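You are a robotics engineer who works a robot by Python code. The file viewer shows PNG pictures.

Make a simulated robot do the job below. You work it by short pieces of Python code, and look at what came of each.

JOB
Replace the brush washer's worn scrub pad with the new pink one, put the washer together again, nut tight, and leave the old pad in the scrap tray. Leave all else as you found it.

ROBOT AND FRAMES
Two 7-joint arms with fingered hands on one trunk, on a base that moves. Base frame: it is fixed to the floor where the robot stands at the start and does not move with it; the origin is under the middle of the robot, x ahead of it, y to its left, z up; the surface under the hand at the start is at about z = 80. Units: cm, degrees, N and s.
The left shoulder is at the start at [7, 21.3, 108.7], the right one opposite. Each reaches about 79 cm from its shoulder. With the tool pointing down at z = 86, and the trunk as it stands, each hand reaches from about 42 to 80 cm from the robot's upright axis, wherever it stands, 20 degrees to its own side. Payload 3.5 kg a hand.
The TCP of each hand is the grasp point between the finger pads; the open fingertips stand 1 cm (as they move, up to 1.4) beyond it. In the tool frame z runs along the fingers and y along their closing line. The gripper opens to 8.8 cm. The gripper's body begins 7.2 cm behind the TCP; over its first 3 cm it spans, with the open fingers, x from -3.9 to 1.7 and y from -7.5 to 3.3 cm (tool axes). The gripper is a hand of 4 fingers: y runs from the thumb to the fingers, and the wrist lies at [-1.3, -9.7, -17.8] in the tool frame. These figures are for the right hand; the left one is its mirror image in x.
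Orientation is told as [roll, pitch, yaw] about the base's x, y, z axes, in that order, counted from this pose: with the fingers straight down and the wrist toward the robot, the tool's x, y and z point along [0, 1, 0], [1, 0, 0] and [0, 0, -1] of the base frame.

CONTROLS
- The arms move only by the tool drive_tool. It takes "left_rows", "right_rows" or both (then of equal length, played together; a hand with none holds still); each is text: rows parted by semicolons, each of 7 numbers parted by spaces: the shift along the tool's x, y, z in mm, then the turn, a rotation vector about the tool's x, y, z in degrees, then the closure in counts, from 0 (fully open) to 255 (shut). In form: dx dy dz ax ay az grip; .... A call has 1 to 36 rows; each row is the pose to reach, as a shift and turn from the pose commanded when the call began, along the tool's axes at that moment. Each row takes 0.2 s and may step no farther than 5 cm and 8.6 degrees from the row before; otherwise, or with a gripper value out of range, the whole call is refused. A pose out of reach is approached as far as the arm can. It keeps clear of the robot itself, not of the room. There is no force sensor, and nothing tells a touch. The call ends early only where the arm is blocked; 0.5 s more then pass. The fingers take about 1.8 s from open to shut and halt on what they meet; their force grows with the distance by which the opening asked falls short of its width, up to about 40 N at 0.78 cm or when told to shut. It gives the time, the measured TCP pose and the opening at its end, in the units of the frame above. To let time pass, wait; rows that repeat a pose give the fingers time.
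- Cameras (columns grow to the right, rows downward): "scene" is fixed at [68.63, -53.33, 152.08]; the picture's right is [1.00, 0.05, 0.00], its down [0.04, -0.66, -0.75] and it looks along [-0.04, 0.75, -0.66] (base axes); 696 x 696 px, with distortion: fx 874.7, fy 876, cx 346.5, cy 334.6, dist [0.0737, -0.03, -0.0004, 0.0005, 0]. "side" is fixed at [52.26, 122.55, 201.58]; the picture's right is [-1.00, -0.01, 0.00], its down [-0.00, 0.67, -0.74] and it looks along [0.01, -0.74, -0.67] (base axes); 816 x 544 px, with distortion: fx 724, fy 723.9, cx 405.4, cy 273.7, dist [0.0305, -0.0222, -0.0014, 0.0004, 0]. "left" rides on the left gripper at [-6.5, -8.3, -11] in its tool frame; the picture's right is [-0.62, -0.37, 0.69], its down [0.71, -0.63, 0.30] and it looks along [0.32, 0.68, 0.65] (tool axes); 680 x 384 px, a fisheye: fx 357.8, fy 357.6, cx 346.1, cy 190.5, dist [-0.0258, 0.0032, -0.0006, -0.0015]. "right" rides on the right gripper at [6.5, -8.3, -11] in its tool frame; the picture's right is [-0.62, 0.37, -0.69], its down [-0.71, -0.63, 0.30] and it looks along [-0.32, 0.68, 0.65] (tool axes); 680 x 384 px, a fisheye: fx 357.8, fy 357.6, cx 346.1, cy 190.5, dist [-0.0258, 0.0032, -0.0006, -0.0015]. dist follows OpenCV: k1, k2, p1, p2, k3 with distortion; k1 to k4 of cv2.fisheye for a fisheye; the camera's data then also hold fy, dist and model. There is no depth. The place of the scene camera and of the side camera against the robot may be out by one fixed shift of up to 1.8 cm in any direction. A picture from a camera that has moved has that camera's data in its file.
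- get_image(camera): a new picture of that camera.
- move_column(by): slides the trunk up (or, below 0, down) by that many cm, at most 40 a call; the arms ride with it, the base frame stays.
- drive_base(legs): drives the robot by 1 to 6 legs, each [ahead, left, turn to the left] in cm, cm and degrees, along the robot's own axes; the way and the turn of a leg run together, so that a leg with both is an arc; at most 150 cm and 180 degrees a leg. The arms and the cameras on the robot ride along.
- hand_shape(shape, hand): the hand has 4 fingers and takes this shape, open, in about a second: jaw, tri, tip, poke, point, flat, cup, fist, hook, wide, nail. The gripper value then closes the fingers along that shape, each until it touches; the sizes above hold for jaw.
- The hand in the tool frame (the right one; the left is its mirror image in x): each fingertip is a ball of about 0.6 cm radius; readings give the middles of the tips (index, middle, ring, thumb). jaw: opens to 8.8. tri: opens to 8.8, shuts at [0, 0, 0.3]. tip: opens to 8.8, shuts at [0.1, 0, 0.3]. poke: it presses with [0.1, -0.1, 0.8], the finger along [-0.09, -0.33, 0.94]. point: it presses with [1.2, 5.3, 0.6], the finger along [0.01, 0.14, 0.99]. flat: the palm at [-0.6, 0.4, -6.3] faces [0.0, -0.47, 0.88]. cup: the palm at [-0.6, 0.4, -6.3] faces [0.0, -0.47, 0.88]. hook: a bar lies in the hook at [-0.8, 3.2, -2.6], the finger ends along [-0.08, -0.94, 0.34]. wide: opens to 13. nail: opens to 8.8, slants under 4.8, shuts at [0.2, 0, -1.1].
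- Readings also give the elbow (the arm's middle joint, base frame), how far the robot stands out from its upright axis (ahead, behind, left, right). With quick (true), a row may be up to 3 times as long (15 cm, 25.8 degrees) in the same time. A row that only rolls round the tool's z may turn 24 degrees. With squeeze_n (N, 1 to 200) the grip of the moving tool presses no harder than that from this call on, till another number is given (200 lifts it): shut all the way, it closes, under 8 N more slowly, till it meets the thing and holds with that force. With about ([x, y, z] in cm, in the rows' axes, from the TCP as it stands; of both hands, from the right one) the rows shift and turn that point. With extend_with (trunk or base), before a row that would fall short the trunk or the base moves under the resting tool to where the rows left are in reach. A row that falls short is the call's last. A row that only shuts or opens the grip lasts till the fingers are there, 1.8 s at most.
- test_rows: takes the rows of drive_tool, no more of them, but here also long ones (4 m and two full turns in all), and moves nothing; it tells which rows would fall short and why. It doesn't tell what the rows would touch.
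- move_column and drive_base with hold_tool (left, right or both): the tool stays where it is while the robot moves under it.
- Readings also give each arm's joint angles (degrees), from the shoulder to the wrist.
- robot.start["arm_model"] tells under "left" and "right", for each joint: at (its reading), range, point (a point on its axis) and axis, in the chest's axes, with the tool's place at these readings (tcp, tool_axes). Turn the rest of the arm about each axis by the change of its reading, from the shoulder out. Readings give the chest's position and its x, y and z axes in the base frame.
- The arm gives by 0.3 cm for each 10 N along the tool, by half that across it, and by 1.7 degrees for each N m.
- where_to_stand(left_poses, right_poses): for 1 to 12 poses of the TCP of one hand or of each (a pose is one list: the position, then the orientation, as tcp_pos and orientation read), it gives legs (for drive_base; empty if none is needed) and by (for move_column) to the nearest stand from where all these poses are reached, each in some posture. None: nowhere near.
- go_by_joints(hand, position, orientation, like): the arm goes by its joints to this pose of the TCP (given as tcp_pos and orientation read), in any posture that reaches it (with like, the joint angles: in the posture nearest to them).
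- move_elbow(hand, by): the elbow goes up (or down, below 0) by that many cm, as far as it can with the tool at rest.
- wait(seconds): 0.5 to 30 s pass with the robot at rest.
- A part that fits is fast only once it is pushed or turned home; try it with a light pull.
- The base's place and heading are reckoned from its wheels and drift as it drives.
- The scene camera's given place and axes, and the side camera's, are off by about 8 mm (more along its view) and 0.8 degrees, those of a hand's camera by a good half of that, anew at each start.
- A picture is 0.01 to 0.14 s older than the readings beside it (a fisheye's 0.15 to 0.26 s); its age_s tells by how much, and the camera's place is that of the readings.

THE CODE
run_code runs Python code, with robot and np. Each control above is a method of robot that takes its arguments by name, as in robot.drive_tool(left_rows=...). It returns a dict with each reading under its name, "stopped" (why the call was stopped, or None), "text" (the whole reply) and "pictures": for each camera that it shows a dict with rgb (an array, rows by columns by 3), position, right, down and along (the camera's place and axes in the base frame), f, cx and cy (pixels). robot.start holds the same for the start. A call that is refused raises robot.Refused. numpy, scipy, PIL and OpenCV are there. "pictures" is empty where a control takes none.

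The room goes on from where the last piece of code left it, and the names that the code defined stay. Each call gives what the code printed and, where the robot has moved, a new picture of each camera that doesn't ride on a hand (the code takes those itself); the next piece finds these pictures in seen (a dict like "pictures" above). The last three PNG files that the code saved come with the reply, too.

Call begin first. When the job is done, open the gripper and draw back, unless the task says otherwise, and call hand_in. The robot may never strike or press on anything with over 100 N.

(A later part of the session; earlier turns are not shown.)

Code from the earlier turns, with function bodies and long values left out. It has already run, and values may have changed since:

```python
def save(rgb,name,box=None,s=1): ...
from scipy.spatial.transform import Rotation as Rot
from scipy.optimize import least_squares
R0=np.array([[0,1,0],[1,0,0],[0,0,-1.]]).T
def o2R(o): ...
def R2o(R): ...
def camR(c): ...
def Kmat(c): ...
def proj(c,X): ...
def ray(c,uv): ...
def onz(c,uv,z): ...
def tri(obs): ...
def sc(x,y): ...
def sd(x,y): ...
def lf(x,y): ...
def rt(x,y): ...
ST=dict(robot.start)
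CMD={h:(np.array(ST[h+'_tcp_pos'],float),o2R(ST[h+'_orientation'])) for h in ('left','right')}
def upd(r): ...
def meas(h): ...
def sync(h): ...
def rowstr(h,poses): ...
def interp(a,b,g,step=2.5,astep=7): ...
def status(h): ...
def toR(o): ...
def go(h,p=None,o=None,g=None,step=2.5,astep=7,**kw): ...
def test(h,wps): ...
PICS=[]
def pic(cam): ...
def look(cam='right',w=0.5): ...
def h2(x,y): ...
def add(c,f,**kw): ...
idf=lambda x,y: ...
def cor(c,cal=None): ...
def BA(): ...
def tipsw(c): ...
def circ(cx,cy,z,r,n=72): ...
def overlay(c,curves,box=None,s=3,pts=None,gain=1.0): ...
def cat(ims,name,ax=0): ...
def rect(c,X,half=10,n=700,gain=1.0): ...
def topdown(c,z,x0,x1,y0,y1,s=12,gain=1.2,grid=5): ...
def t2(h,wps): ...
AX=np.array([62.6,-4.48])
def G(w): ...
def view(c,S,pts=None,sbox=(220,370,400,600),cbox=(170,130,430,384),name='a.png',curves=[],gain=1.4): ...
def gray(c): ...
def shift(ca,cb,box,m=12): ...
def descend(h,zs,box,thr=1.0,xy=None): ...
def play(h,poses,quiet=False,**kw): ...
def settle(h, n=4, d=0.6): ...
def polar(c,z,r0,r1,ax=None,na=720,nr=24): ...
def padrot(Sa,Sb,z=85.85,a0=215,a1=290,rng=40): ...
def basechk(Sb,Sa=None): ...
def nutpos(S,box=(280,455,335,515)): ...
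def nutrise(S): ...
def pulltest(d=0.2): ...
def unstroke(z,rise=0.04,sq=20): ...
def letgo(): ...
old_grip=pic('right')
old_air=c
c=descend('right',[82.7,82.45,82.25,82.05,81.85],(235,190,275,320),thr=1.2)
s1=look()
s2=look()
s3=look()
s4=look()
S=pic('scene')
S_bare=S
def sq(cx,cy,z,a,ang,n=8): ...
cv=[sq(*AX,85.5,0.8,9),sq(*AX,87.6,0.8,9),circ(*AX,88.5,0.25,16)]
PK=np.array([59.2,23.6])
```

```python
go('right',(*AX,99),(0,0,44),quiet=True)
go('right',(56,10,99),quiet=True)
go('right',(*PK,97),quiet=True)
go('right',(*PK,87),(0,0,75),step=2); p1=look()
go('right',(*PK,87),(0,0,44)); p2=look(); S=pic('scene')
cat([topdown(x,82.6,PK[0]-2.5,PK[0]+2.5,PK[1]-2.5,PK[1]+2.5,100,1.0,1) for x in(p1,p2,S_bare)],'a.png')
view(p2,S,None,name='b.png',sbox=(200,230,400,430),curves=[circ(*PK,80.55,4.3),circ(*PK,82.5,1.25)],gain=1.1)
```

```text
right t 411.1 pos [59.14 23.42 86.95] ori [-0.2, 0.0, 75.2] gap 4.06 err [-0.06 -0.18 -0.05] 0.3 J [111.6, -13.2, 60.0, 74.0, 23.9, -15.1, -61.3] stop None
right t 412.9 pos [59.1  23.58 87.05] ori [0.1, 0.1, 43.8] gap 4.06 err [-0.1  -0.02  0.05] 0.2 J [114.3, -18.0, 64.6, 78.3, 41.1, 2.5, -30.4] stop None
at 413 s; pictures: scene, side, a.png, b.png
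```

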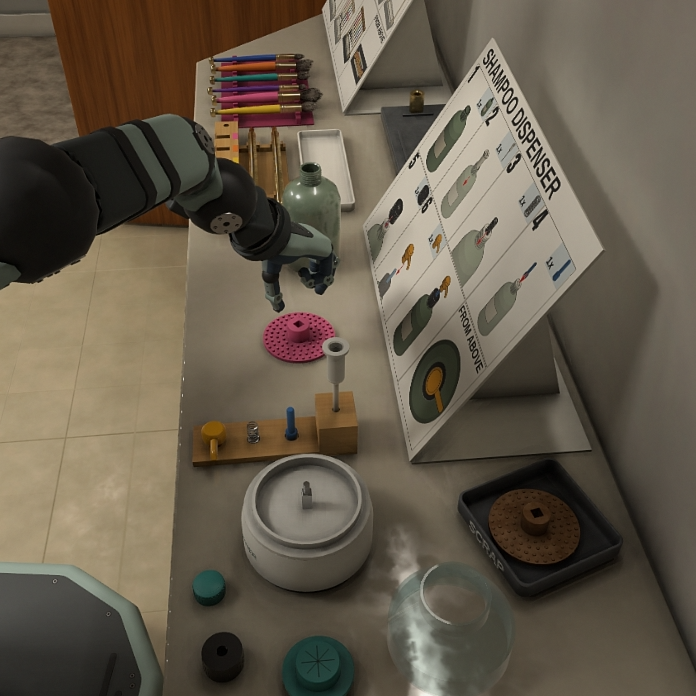

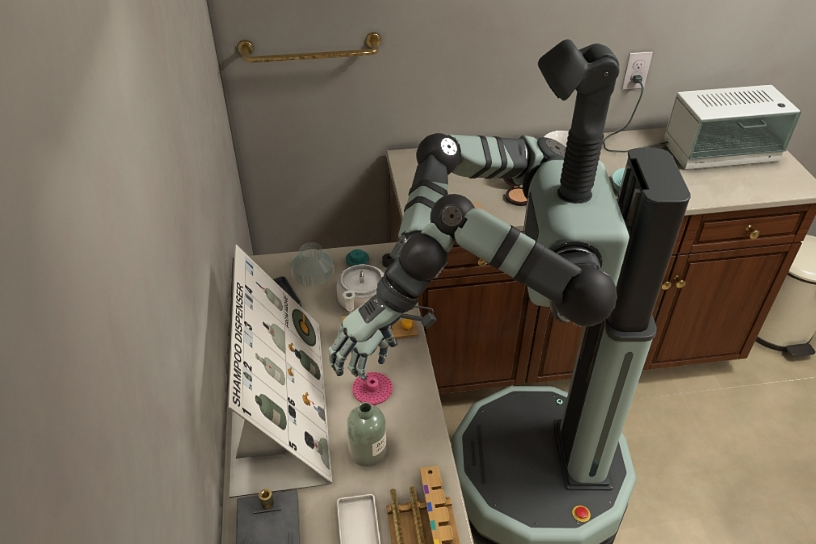

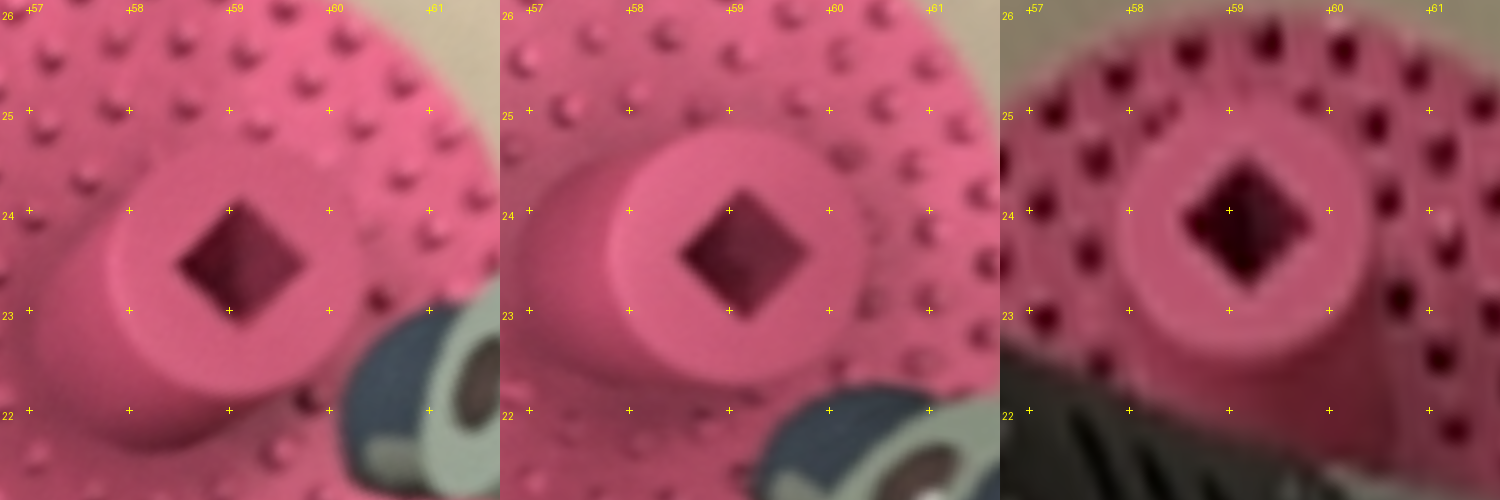

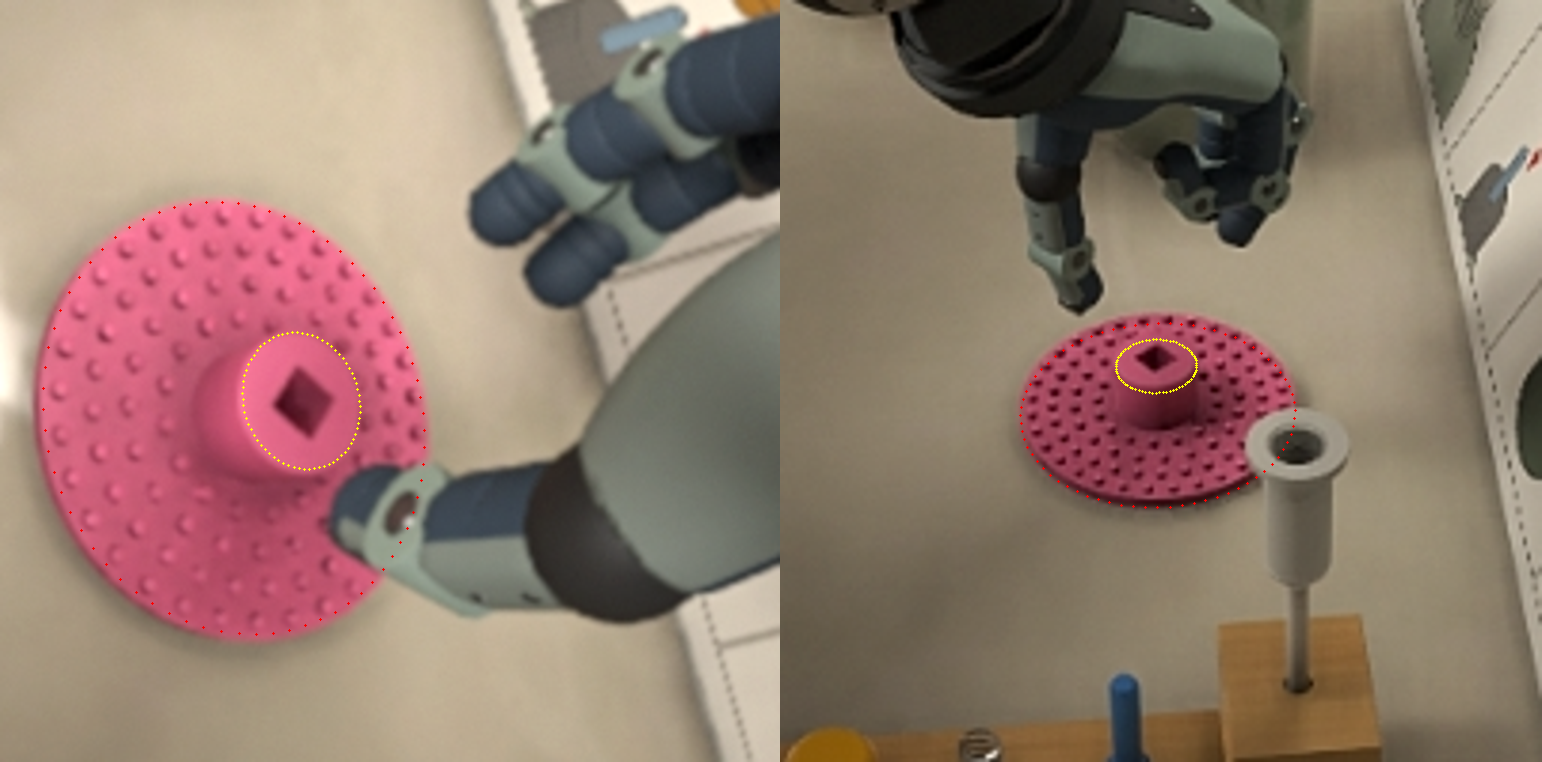

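```python
PK=np.array([59.2,23.58])
go('right',(*PK,84),(0,0,45),step=1,quiet=True)
go('right',(*PK,82.05),step=0.5); c=look(); S=pic('scene'); view(c,S,tipsw(c),name='a.png',sbox=(200,230,400,430),gain=1.1)
go('right',g=255,squeeze_n=12); upd(robot.wait(seconds=1.0)); print(ST['right_fingertips'],ST['right_finger_gap'])
pk_grip=pic('right')
go('right',(*PK,84.5),step=0.5); pk_air=look(); S=pic('scene'); print(ST['right_fingertips'],ST['right_finger_gap'])
cat([overlay(x,[],(200,150,400,360),2.6,None,1.2) for x in(old_grip,pk_grip,pk_air)],'b.png')
```

```text
right t 415.8 pos [59.06 23.6  81.95] ori [-0.1, -0.3, 45.1] gap 4.06 err [-0.14  0.02 -0.1 ] 0.3 J [108.3, -19.4, 59.3, 77.1, 36.1, 6.8, -32.5] stop None
right t 417.6 pos [59.07 23.58 81.94] ori [-0.1, -0.3, 45.1] gap 2.16 err [-0.13  0.   -0.11] 0.3 J [108.3, -19.4, 59.3, 77.1, 36.1, 6.8, -32.5] stop None
[[0.82, 1.61, 0.3], [-0.71, 1.5, 0.26], [-2.12, -0.49, -5.48], [-0.05, -1.72, 0.29]] 1.95
right t 420.1 pos [59.29 23.57 84.52] ori [-0.1, -0.3, 45.1] gap 1.94 err [ 0.09 -0.01  0.02] 0.3 J [111.0, -18.3, 62.4, 77.9, 38.6, 4.9, -32.4] stop None
[[0.81, 1.57, 0.32], [-0.82, 1.36, 0.26], [-2.06, -0.32, -5.46], [0.09, -1.73, 0.18]] 1.93
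at 421 s; pictures: scene, side, a.png, b.png
```

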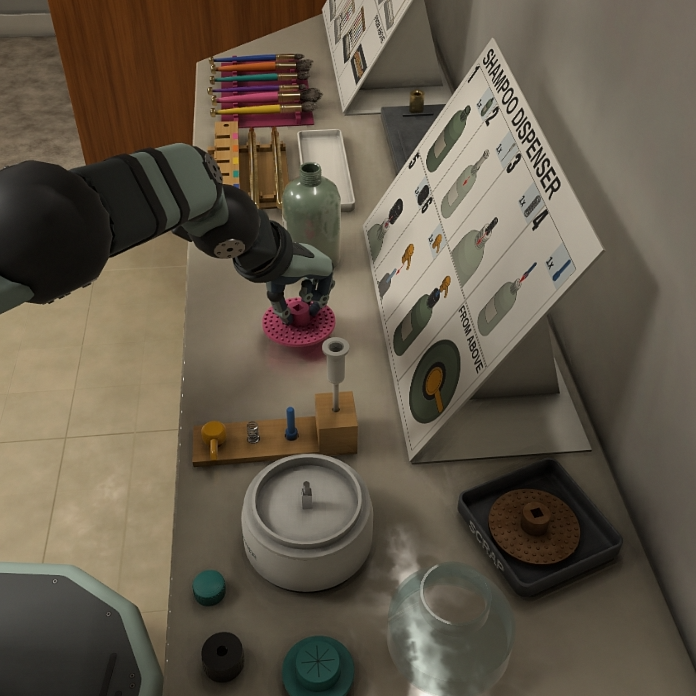

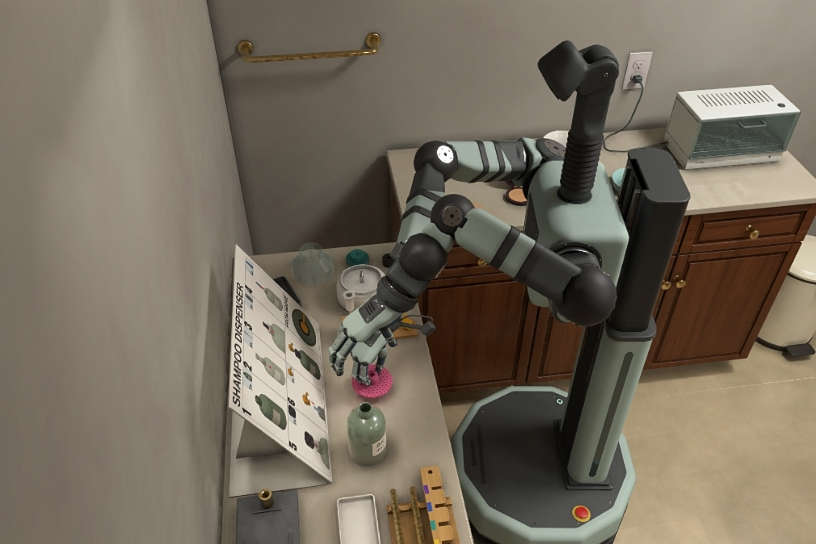

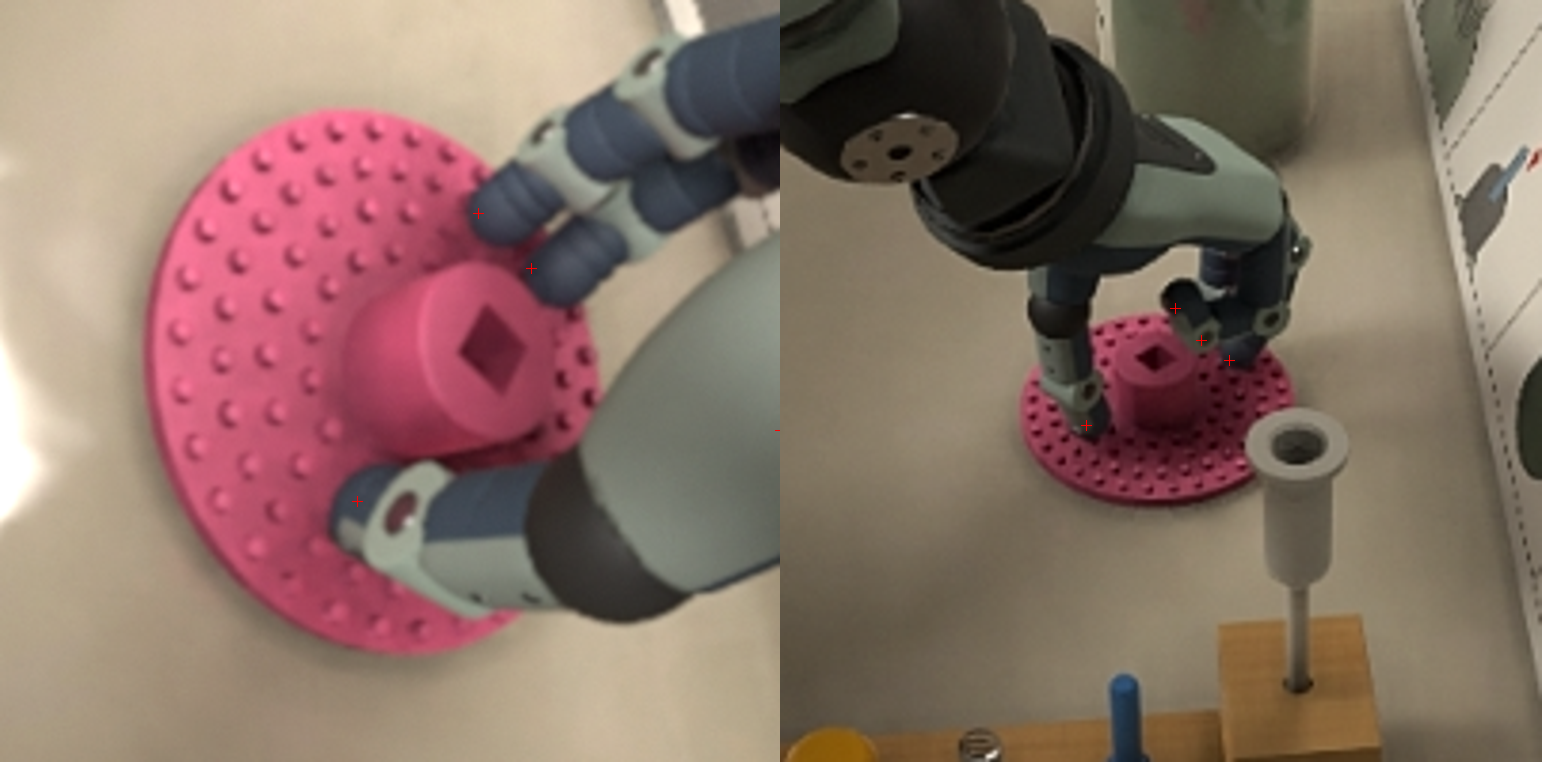

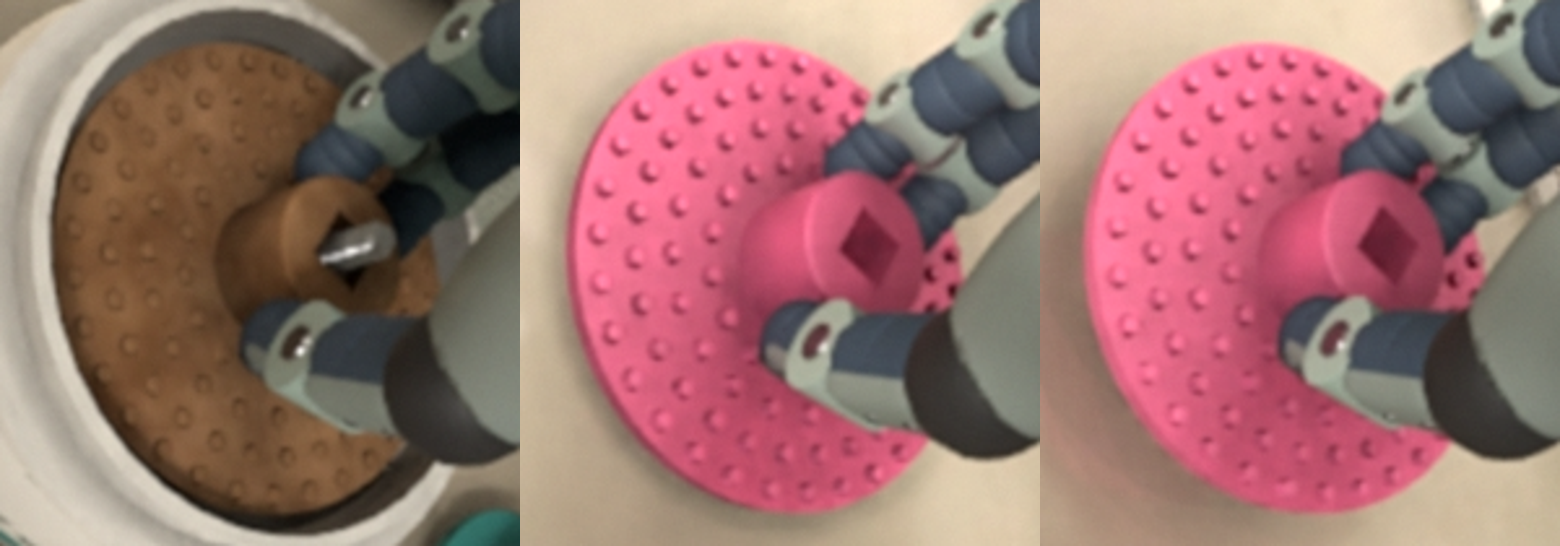

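```python
go('right',(*PK,90),step=1.5,quiet=True)
go('right',(58,21,99),step=2,quiet=True)
go('right',(57,8,99),step=2,quiet=True)
go('right',(*AX,98),step=2,quiet=True)
go('right',(*AX,95),(0,0,9),step=1.5,astep=5,quiet=True)
go('right',(*AX,91.5),step=1); pk2=look(); S=pic('scene'); print(ST['right_fingertips'],ST['right_finger_gap'])
def toolcam(c):
    # camera of the right hand in the tool frame (x mirrored handedness kept by using a virtual pose with yaw 0 at origin)
    return TOOLCAM|{'rgb':c['rgb']}
# average camera pose in tool frame
Ms=[];Ps=[]
for x in PICS:
    if x['cam']=='right':
        p,Rm=x['tcp']; cc=cor(x); Ps.append(Rm.T@(cc['position']-p)); Ms.append(camR(cc)@Rm)
Pm=np.mean(Ps,0); Mm=Rot.from_matrix(np.array(Ms)).mean().as_matrix(); print(Pm,np.std(Ps,0))
Mv=Mm@R0.T
TOOLCAM=dict(position=R0@Pm,right=Mv[0],down=Mv[1],along=Mv[2],f=357.8,fy=357.6,cx=346.1,cy=190.5,dist=pk2['dist'],model='fisheye',cam='none')
cat([topdown(toolcam(x),0.45+dz,-2,2,-2,2,120,1.2,0.5) for x,dz in((old_grip,0),(pk_grip,0.1),(pk2,0.1))],'a.png')
view(pk2,S,None,name='b.png',sbox=(220,400,400,600),gain=1.1,curves=[circ(*AX,89.95,4.3),circ(*AX,86.75,4.6)])
```

```text
right t 430.2 pos [62.72 -4.59 91.54] ori [-0.1, 0.0, 9.1] gap 1.94 err [ 0.12 -0.11  0.04] 0.1 J [125.1, 22.4, 61.5, 115.5, 58.2, 13.5, -8.3] stop None
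[[0.82, 1.52, 0.29], [-0.65, 1.35, 0.22], [-2.06, -0.32, -5.46], [0.02, -1.65, 0.25]] 1.94
[  6.16  -8.57 -11.71] [0.11 0.09 0.08]
at 431 s; pictures: scene, side, a.png, b.png
```

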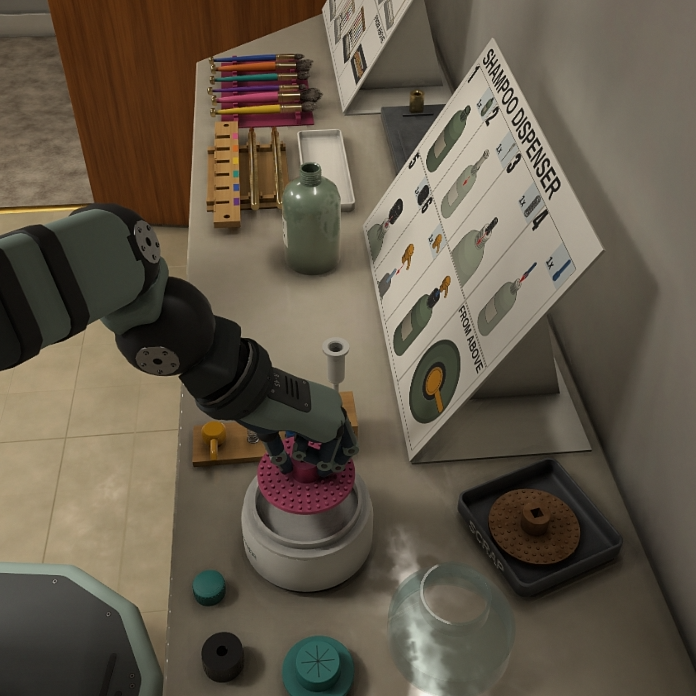

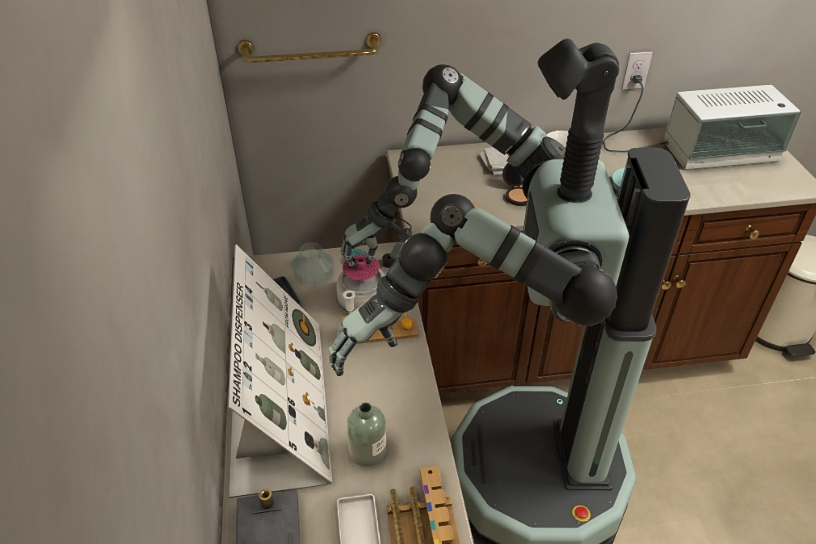

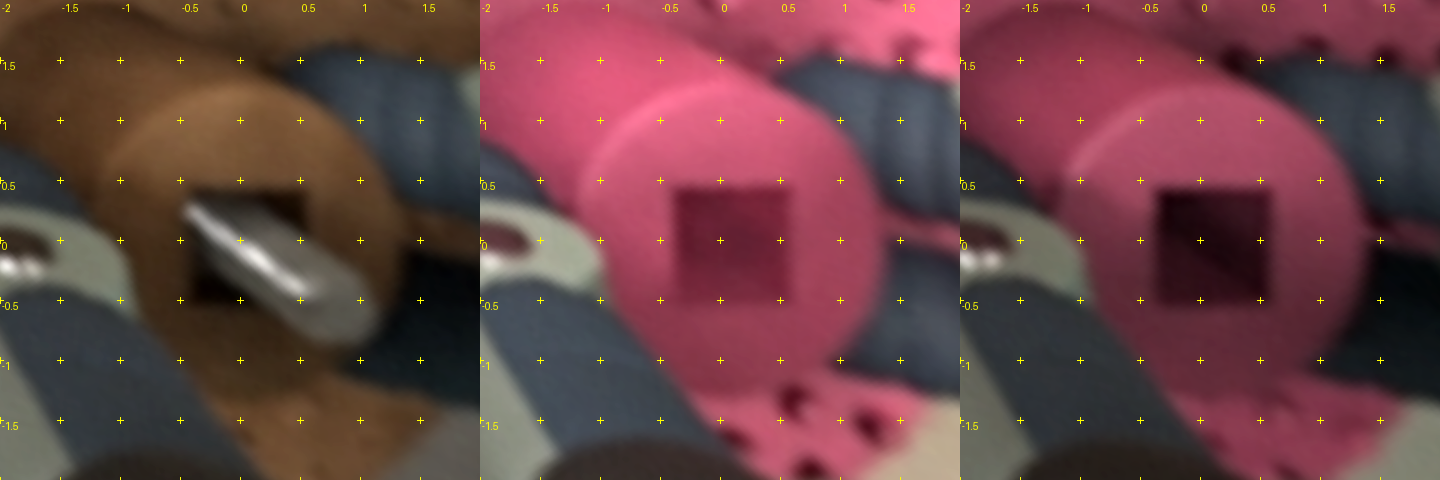

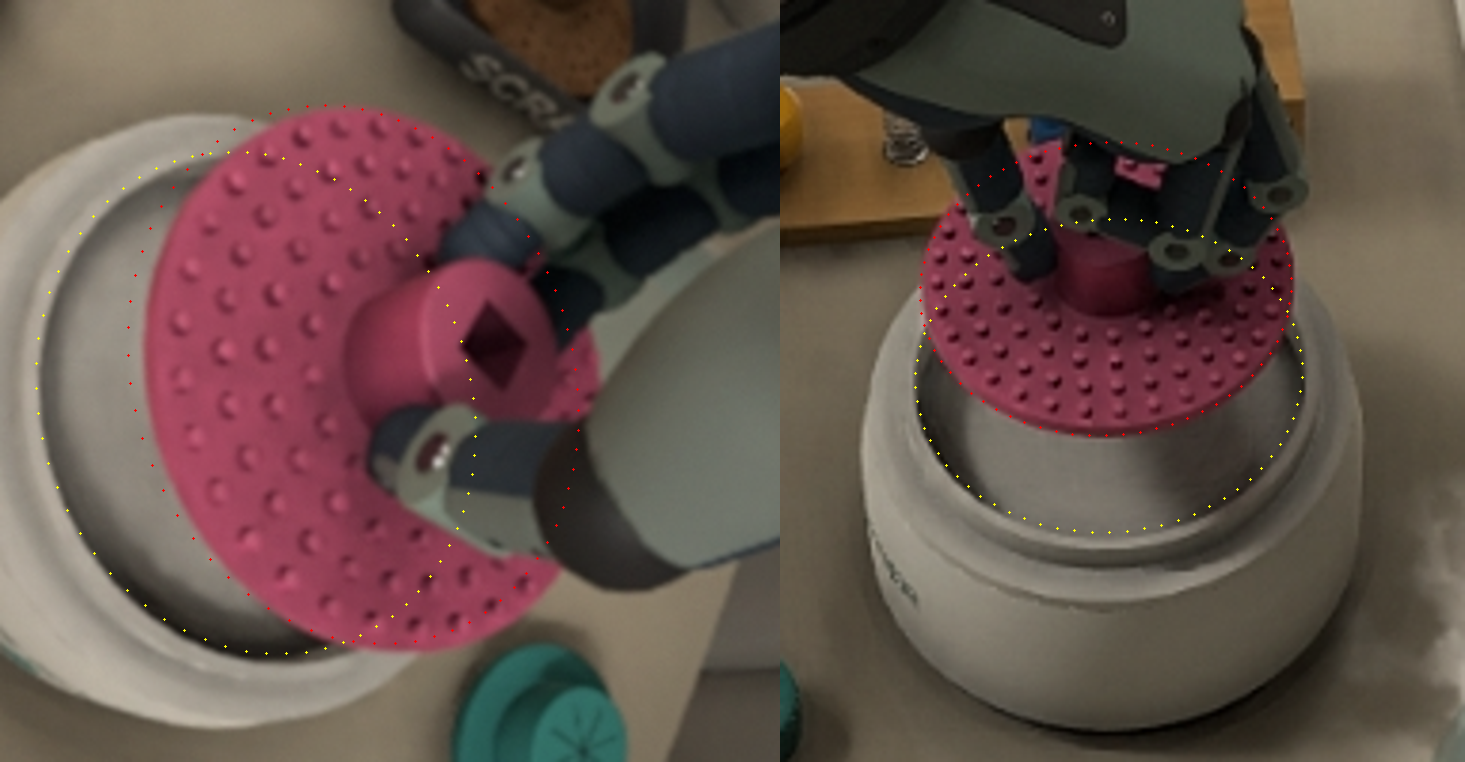

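```python
oldlift=[x for x in PICS if x['cam']=='right' and old_grip['id']<=x['id']<=old_air['id']]
for x in oldlift: print(x['id'],x['tcp'][0])
go('right',(62.53,-4.48,91.1),(0,0,9.5),step=0.3)
c=descend('right',[90.8,90.55,90.3,90.05,89.8,89.55],(250,190,290,330),thr=1.2)
S=pic('scene'); view(c,S,None,name='b.png',sbox=(220,400,400,600),gain=1.1)
ref=min(oldlift,key=lambda x:abs(x['tcp'][0][2]-c['tcp'][0][2])); print(ref['tcp'][0],c['tcp'][0])
for bx in ((225,165,285,195),(185,300,235,370),(280,355,330,372)): print(shift(ref,c,bx))
cat([overlay(x,[],(150,140,400,384),3,None,1.2) for x in(ref,c)],'a.png')
```

```text
121 [62.67 -4.54 87.25]
122 [62.64 -4.65 87.87]
124 [62.59 -4.57 88.5 ]
126 [62.6  -4.6  89.56]
128 [62.59 -4.64 90.33]
130 [62.5  -4.53 91.06]
132 [62.58 -4.54 93.11]
right t 431.4 pos [62.59 -4.51 91.17] ori [0.0, 0.0, 9.7] gap 1.94 err [ 0.06 -0.03  0.07] 0.2 J [124.7, 22.5, 61.2, 115.7, 57.7, 14.0, -8.7] stop None
z 90.80 err [ 0.11 -0.08  0.07] ori [0.0, 0.0, 9.7] shift [0.03 0.   1.  ] tipz [0.29, 0.22, -5.46, 0.25] gap 1.94
z 90.55 err [0.08 0.   0.04] ori [0.0, 0.0, 9.7] shift [ 0.07 -0.08  0.99] tipz [0.29, 0.22, -5.46, 0.25] gap 1.94
z 90.30 err [ 0.07 -0.22  0.05] ori [0.0, 0.0, 9.7] shift [ 0.11 -0.13  0.97] tipz [0.29, 0.22, -5.46, 0.25] gap 1.94
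z 90.05 err [ 0.15 -0.16  0.03] ori [0.0, 0.0, 9.7] shift [ 0.12 -0.15  0.97] tipz [0.29, 0.22, -5.46, 0.25] gap 1.94
z 89.80 err [-0.08 -0.04  0.05] ori [0.0, 0.0, 9.7] shift [-0.74 -2.76  0.84] tipz [0.29, 0.22, -5.46, 0.15] gap 1.93
contact
[62.6  -4.6  89.56] [62.45 -4.52 89.85]
[ 1.84 -0.98  0.92]
[-5.01 -1.94  0.99]
[-4.17 -0.07  0.99]
at 437 s; pictures: scene, side, b.png, a.png
```

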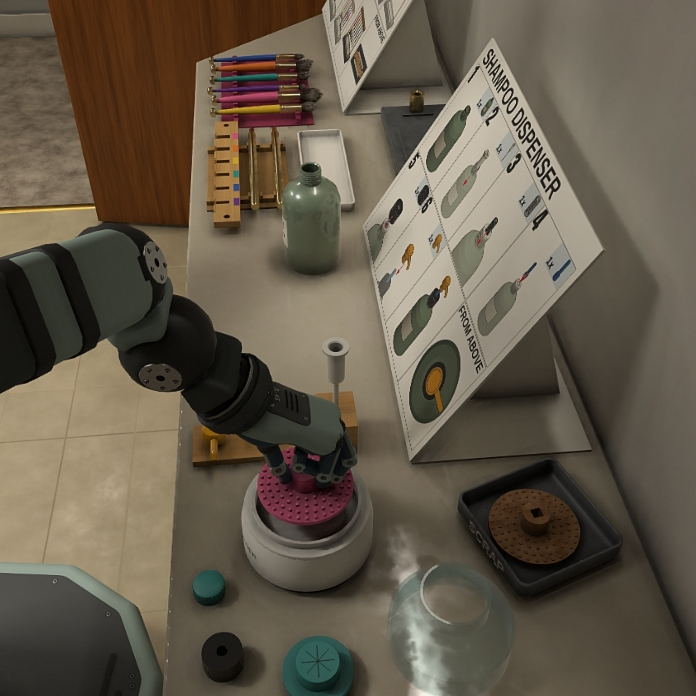

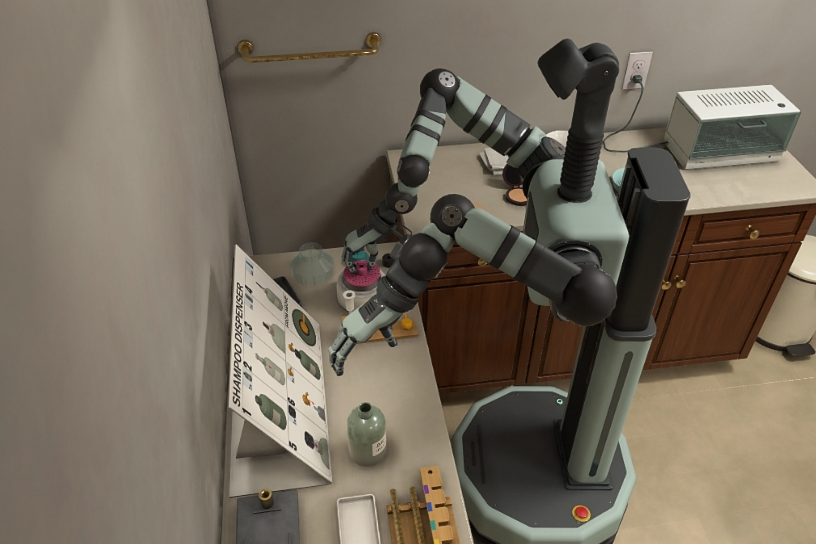

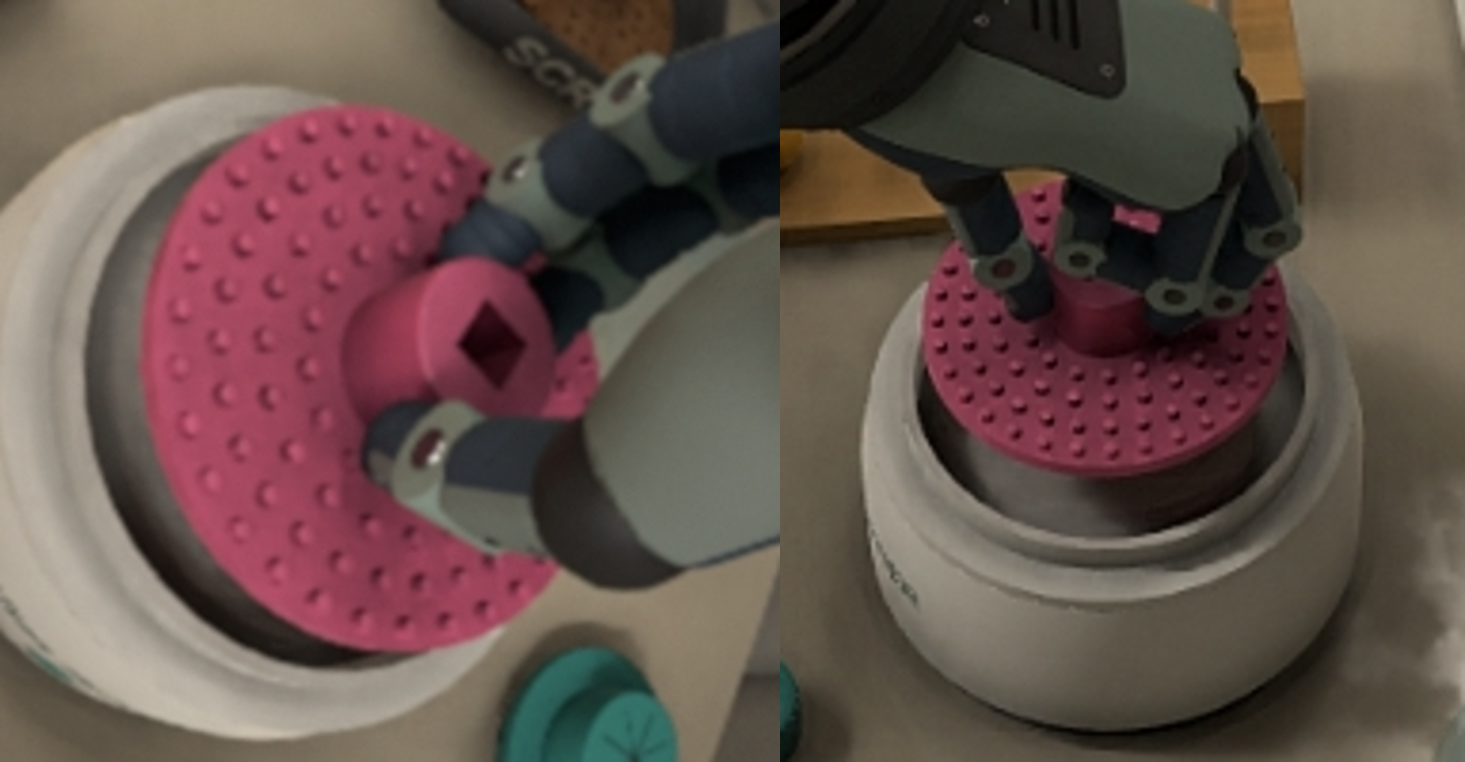

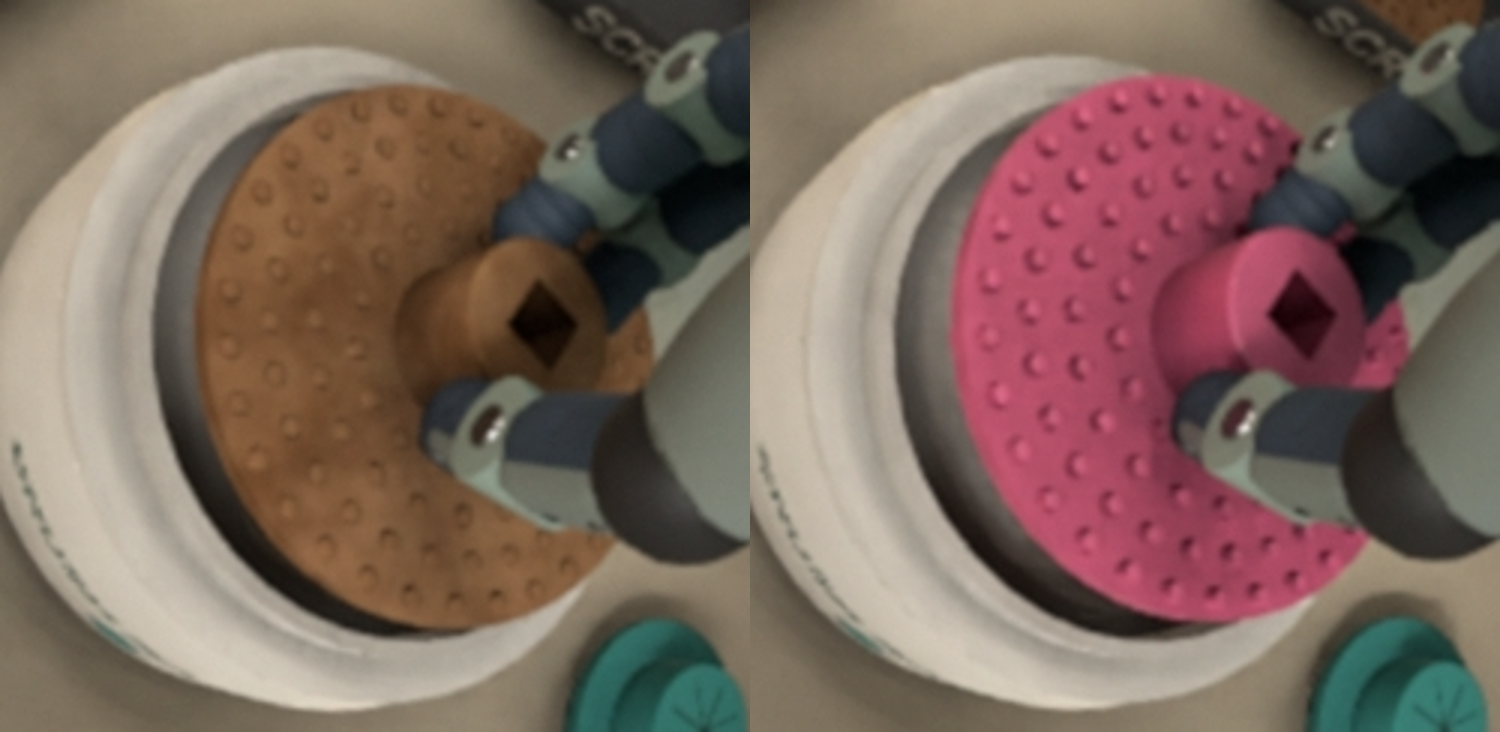

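```python
from scipy.ndimage import map_coordinates
def fitcirc(cam,z,r,c0=(0,0),angs=None,sign=1,w=0.5,fixr=False,chan=None):
    g=gray(cam) if chan is None else chan; cc=cor(cam); c=np.array(c0,float)
    for it in range(3):
        pts=[]
        for a in np.radians(angs):
            rr=np.linspace(r-w,r+w,61); X=np.c_[c[0]+rr*np.cos(a),c[1]+rr*np.sin(a),np.full(61,z)]
            uv=proj(cc,X); v=map_coordinates(g,[uv[:,1],uv[:,0]],order=1); d=np.gradient(np.convolve(v,np.ones(5)/5,'same'))*sign; d[:4]=0;d[-4:]=0
            i=d.argmax(); pts.append(X[i,:2])
        pts=np.array(pts)
        if fixr: s=least_squares(lambda x:np.linalg.norm(pts-x,axis=1)-r,c,loss='soft_l1',f_scale=0.03); c=s.x
        else: s=least_squares(lambda x:np.linalg.norm(pts-x[:2],axis=1)-x[2],[*c,r],loss='soft_l1',f_scale=0.03); c=s.x[:2]; r=s.x[2]
    return c,round(r,3),round(float(np.median(np.abs(s.fun))),3)
for x in [s1,s2,s3,s4]:
    print('bare',x['tcp'][0],fitcirc(toolcam(x),86.75-x['tcp'][0][2],4.6,angs=np.arange(50,230,4)))
for x in oldlift[:5]+[c]:
    print(x['id'],x['tcp'][0],fitcirc(toolcam(x),86.75-x['tcp'][0][2],4.6,angs=np.arange(80,205,4),fixr=True,w=0.3))
cat([topdown(toolcam(x),0.45+dz,-2,2,-2,2,120,1.2,0.5) for x,dz in((old_grip,0),(oldlift[2],0),(c,0.1))],'a.png')
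cat([topdown(toolcam(x),86.75-x['tcp'][0][2],-7,7,-7,7,50,1.2,1) for x in(old_grip,c)],'b.png')
```

```text
bare [62.61 -4.44 90.59] (array([-0.04, -0.13]), np.float64(4.712), 0.001)
bare [62.58 -4.57 90.53] (array([-0.04, -0.07]), np.float64(4.685), 0.016)
bare [62.65 -4.56 90.57] (array([-0.1 ,  0.02]), np.float64(4.704), 0.0)
bare [62.59 -4.41 95.97] (array([-0.13, -0.02]), np.float64(4.657), 0.003)
121 [62.67 -4.54 87.25] (array([-0.16,  0.13]), 4.6, 0.011)
122 [62.64 -4.65 87.87] (array([-0.17,  0.17]), 4.6, 0.01)
124 [62.59 -4.57 88.5 ] (array([-0.17,  0.09]), 4.6, 0.011)
126 [62.6  -4.6  89.56] (array([-0.08,  0.05]), 4.6, 0.021)
128 [62.59 -4.64 90.33] (array([-0.14,  0.08]), 4.6, 0.015)
165 [62.45 -4.52 89.85] (array([-0.13,  0.03]), 4.6, 0.011)
at 437 s; pictures: a.png, b.png
```

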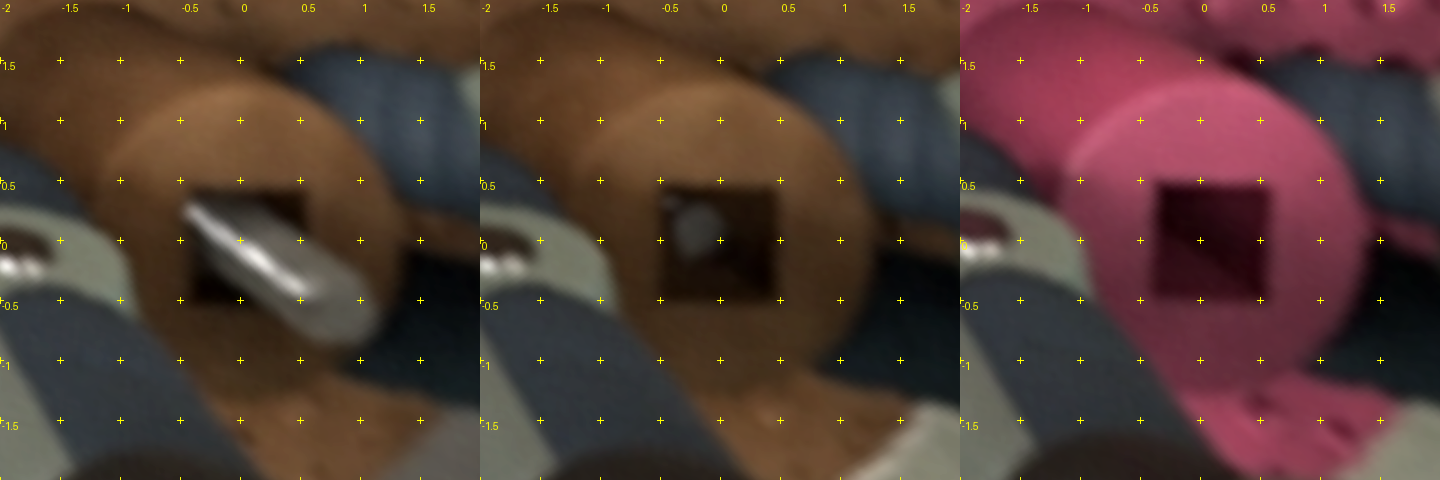

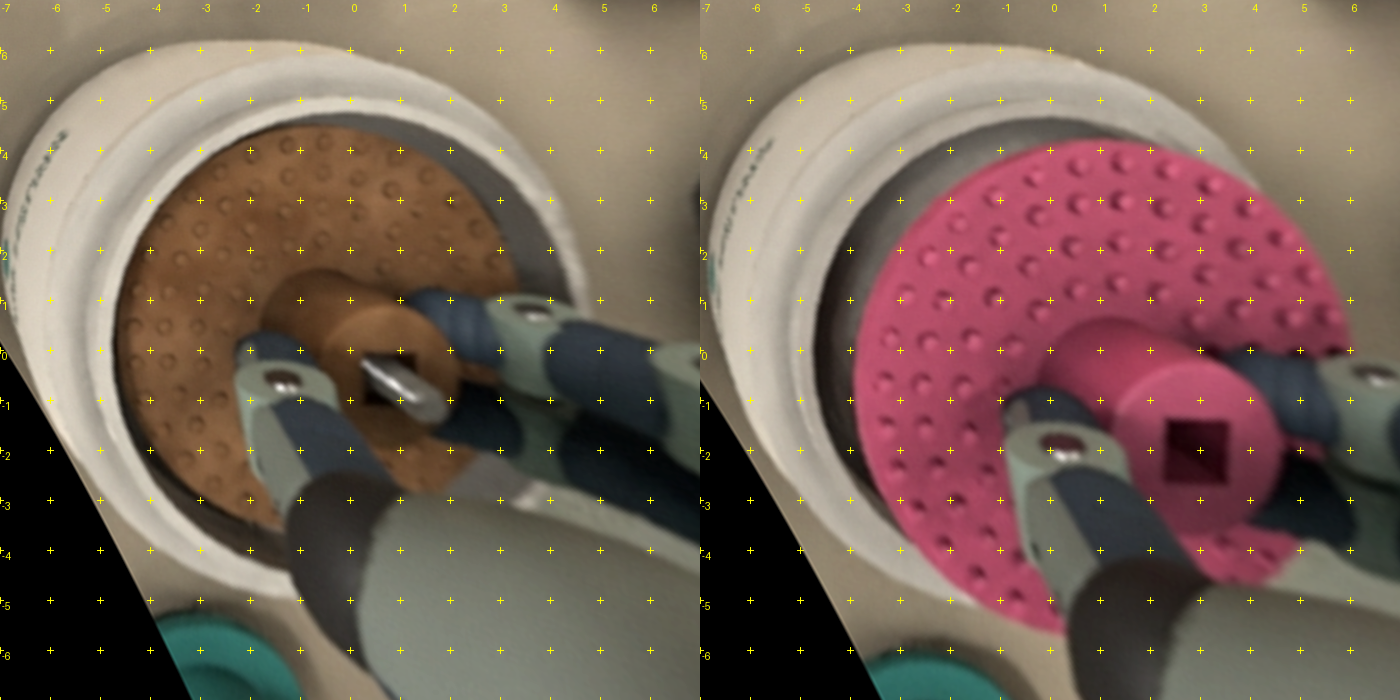

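```python
go('right',(62.54,-4.58,89.7),(0,0,11),step=0.3)
c=descend('right',[89.5,89.3,89.1,88.9,88.7,88.4],(250,190,290,330),thr=4)
S=pic('scene'); view(c,S,None,name='b.png',sbox=(220,400,400,600),gain=1.1)
print(fitcirc(toolcam(c),86.75-c['tcp'][0][2],4.6,angs=np.arange(80,205,4),fixr=True,w=0.3))
cat([topdown(toolcam(x),0.45+dz,-2,2,-2,2,120,1.2,0.5) for x,dz in((oldlift[2],0),(c,0.1))],'a.png')
```

```text
right t 437.1 pos [62.56 -4.73 89.77] ori [0.0, 0.1, 11.0] gap 1.93 err [ 0.02 -0.15  0.07] 0.1 J [123.1, 22.8, 60.0, 116.0, 55.8, 16.0, -10.5] stop None
z 89.50 err [-0.01 -0.01  0.07] ori [-0.1, 0.1, 11.0] shift [0.51 1.22 0.94] tipz [0.29, 0.22, -5.46, 0.15] gap 1.94
z 89.30 err [-0.07 -0.11 -0.02] ori [-0.1, 0.1, 11.0] shift [0.54 1.18 0.95] tipz [0.29, 0.22, -5.46, 0.15] gap 1.94
z 89.10 err [ 0.04 -0.15  0.01] ori [-0.1, 0.1, 11.0] shift [2.99 4.51 0.75] tipz [0.29, 0.22, -5.46, 0.21] gap 1.94
contact
(array([-0.1 ,  0.24]), 4.6, 0.012)
at 440 s; pictures: scene, side, b.png, a.png
```

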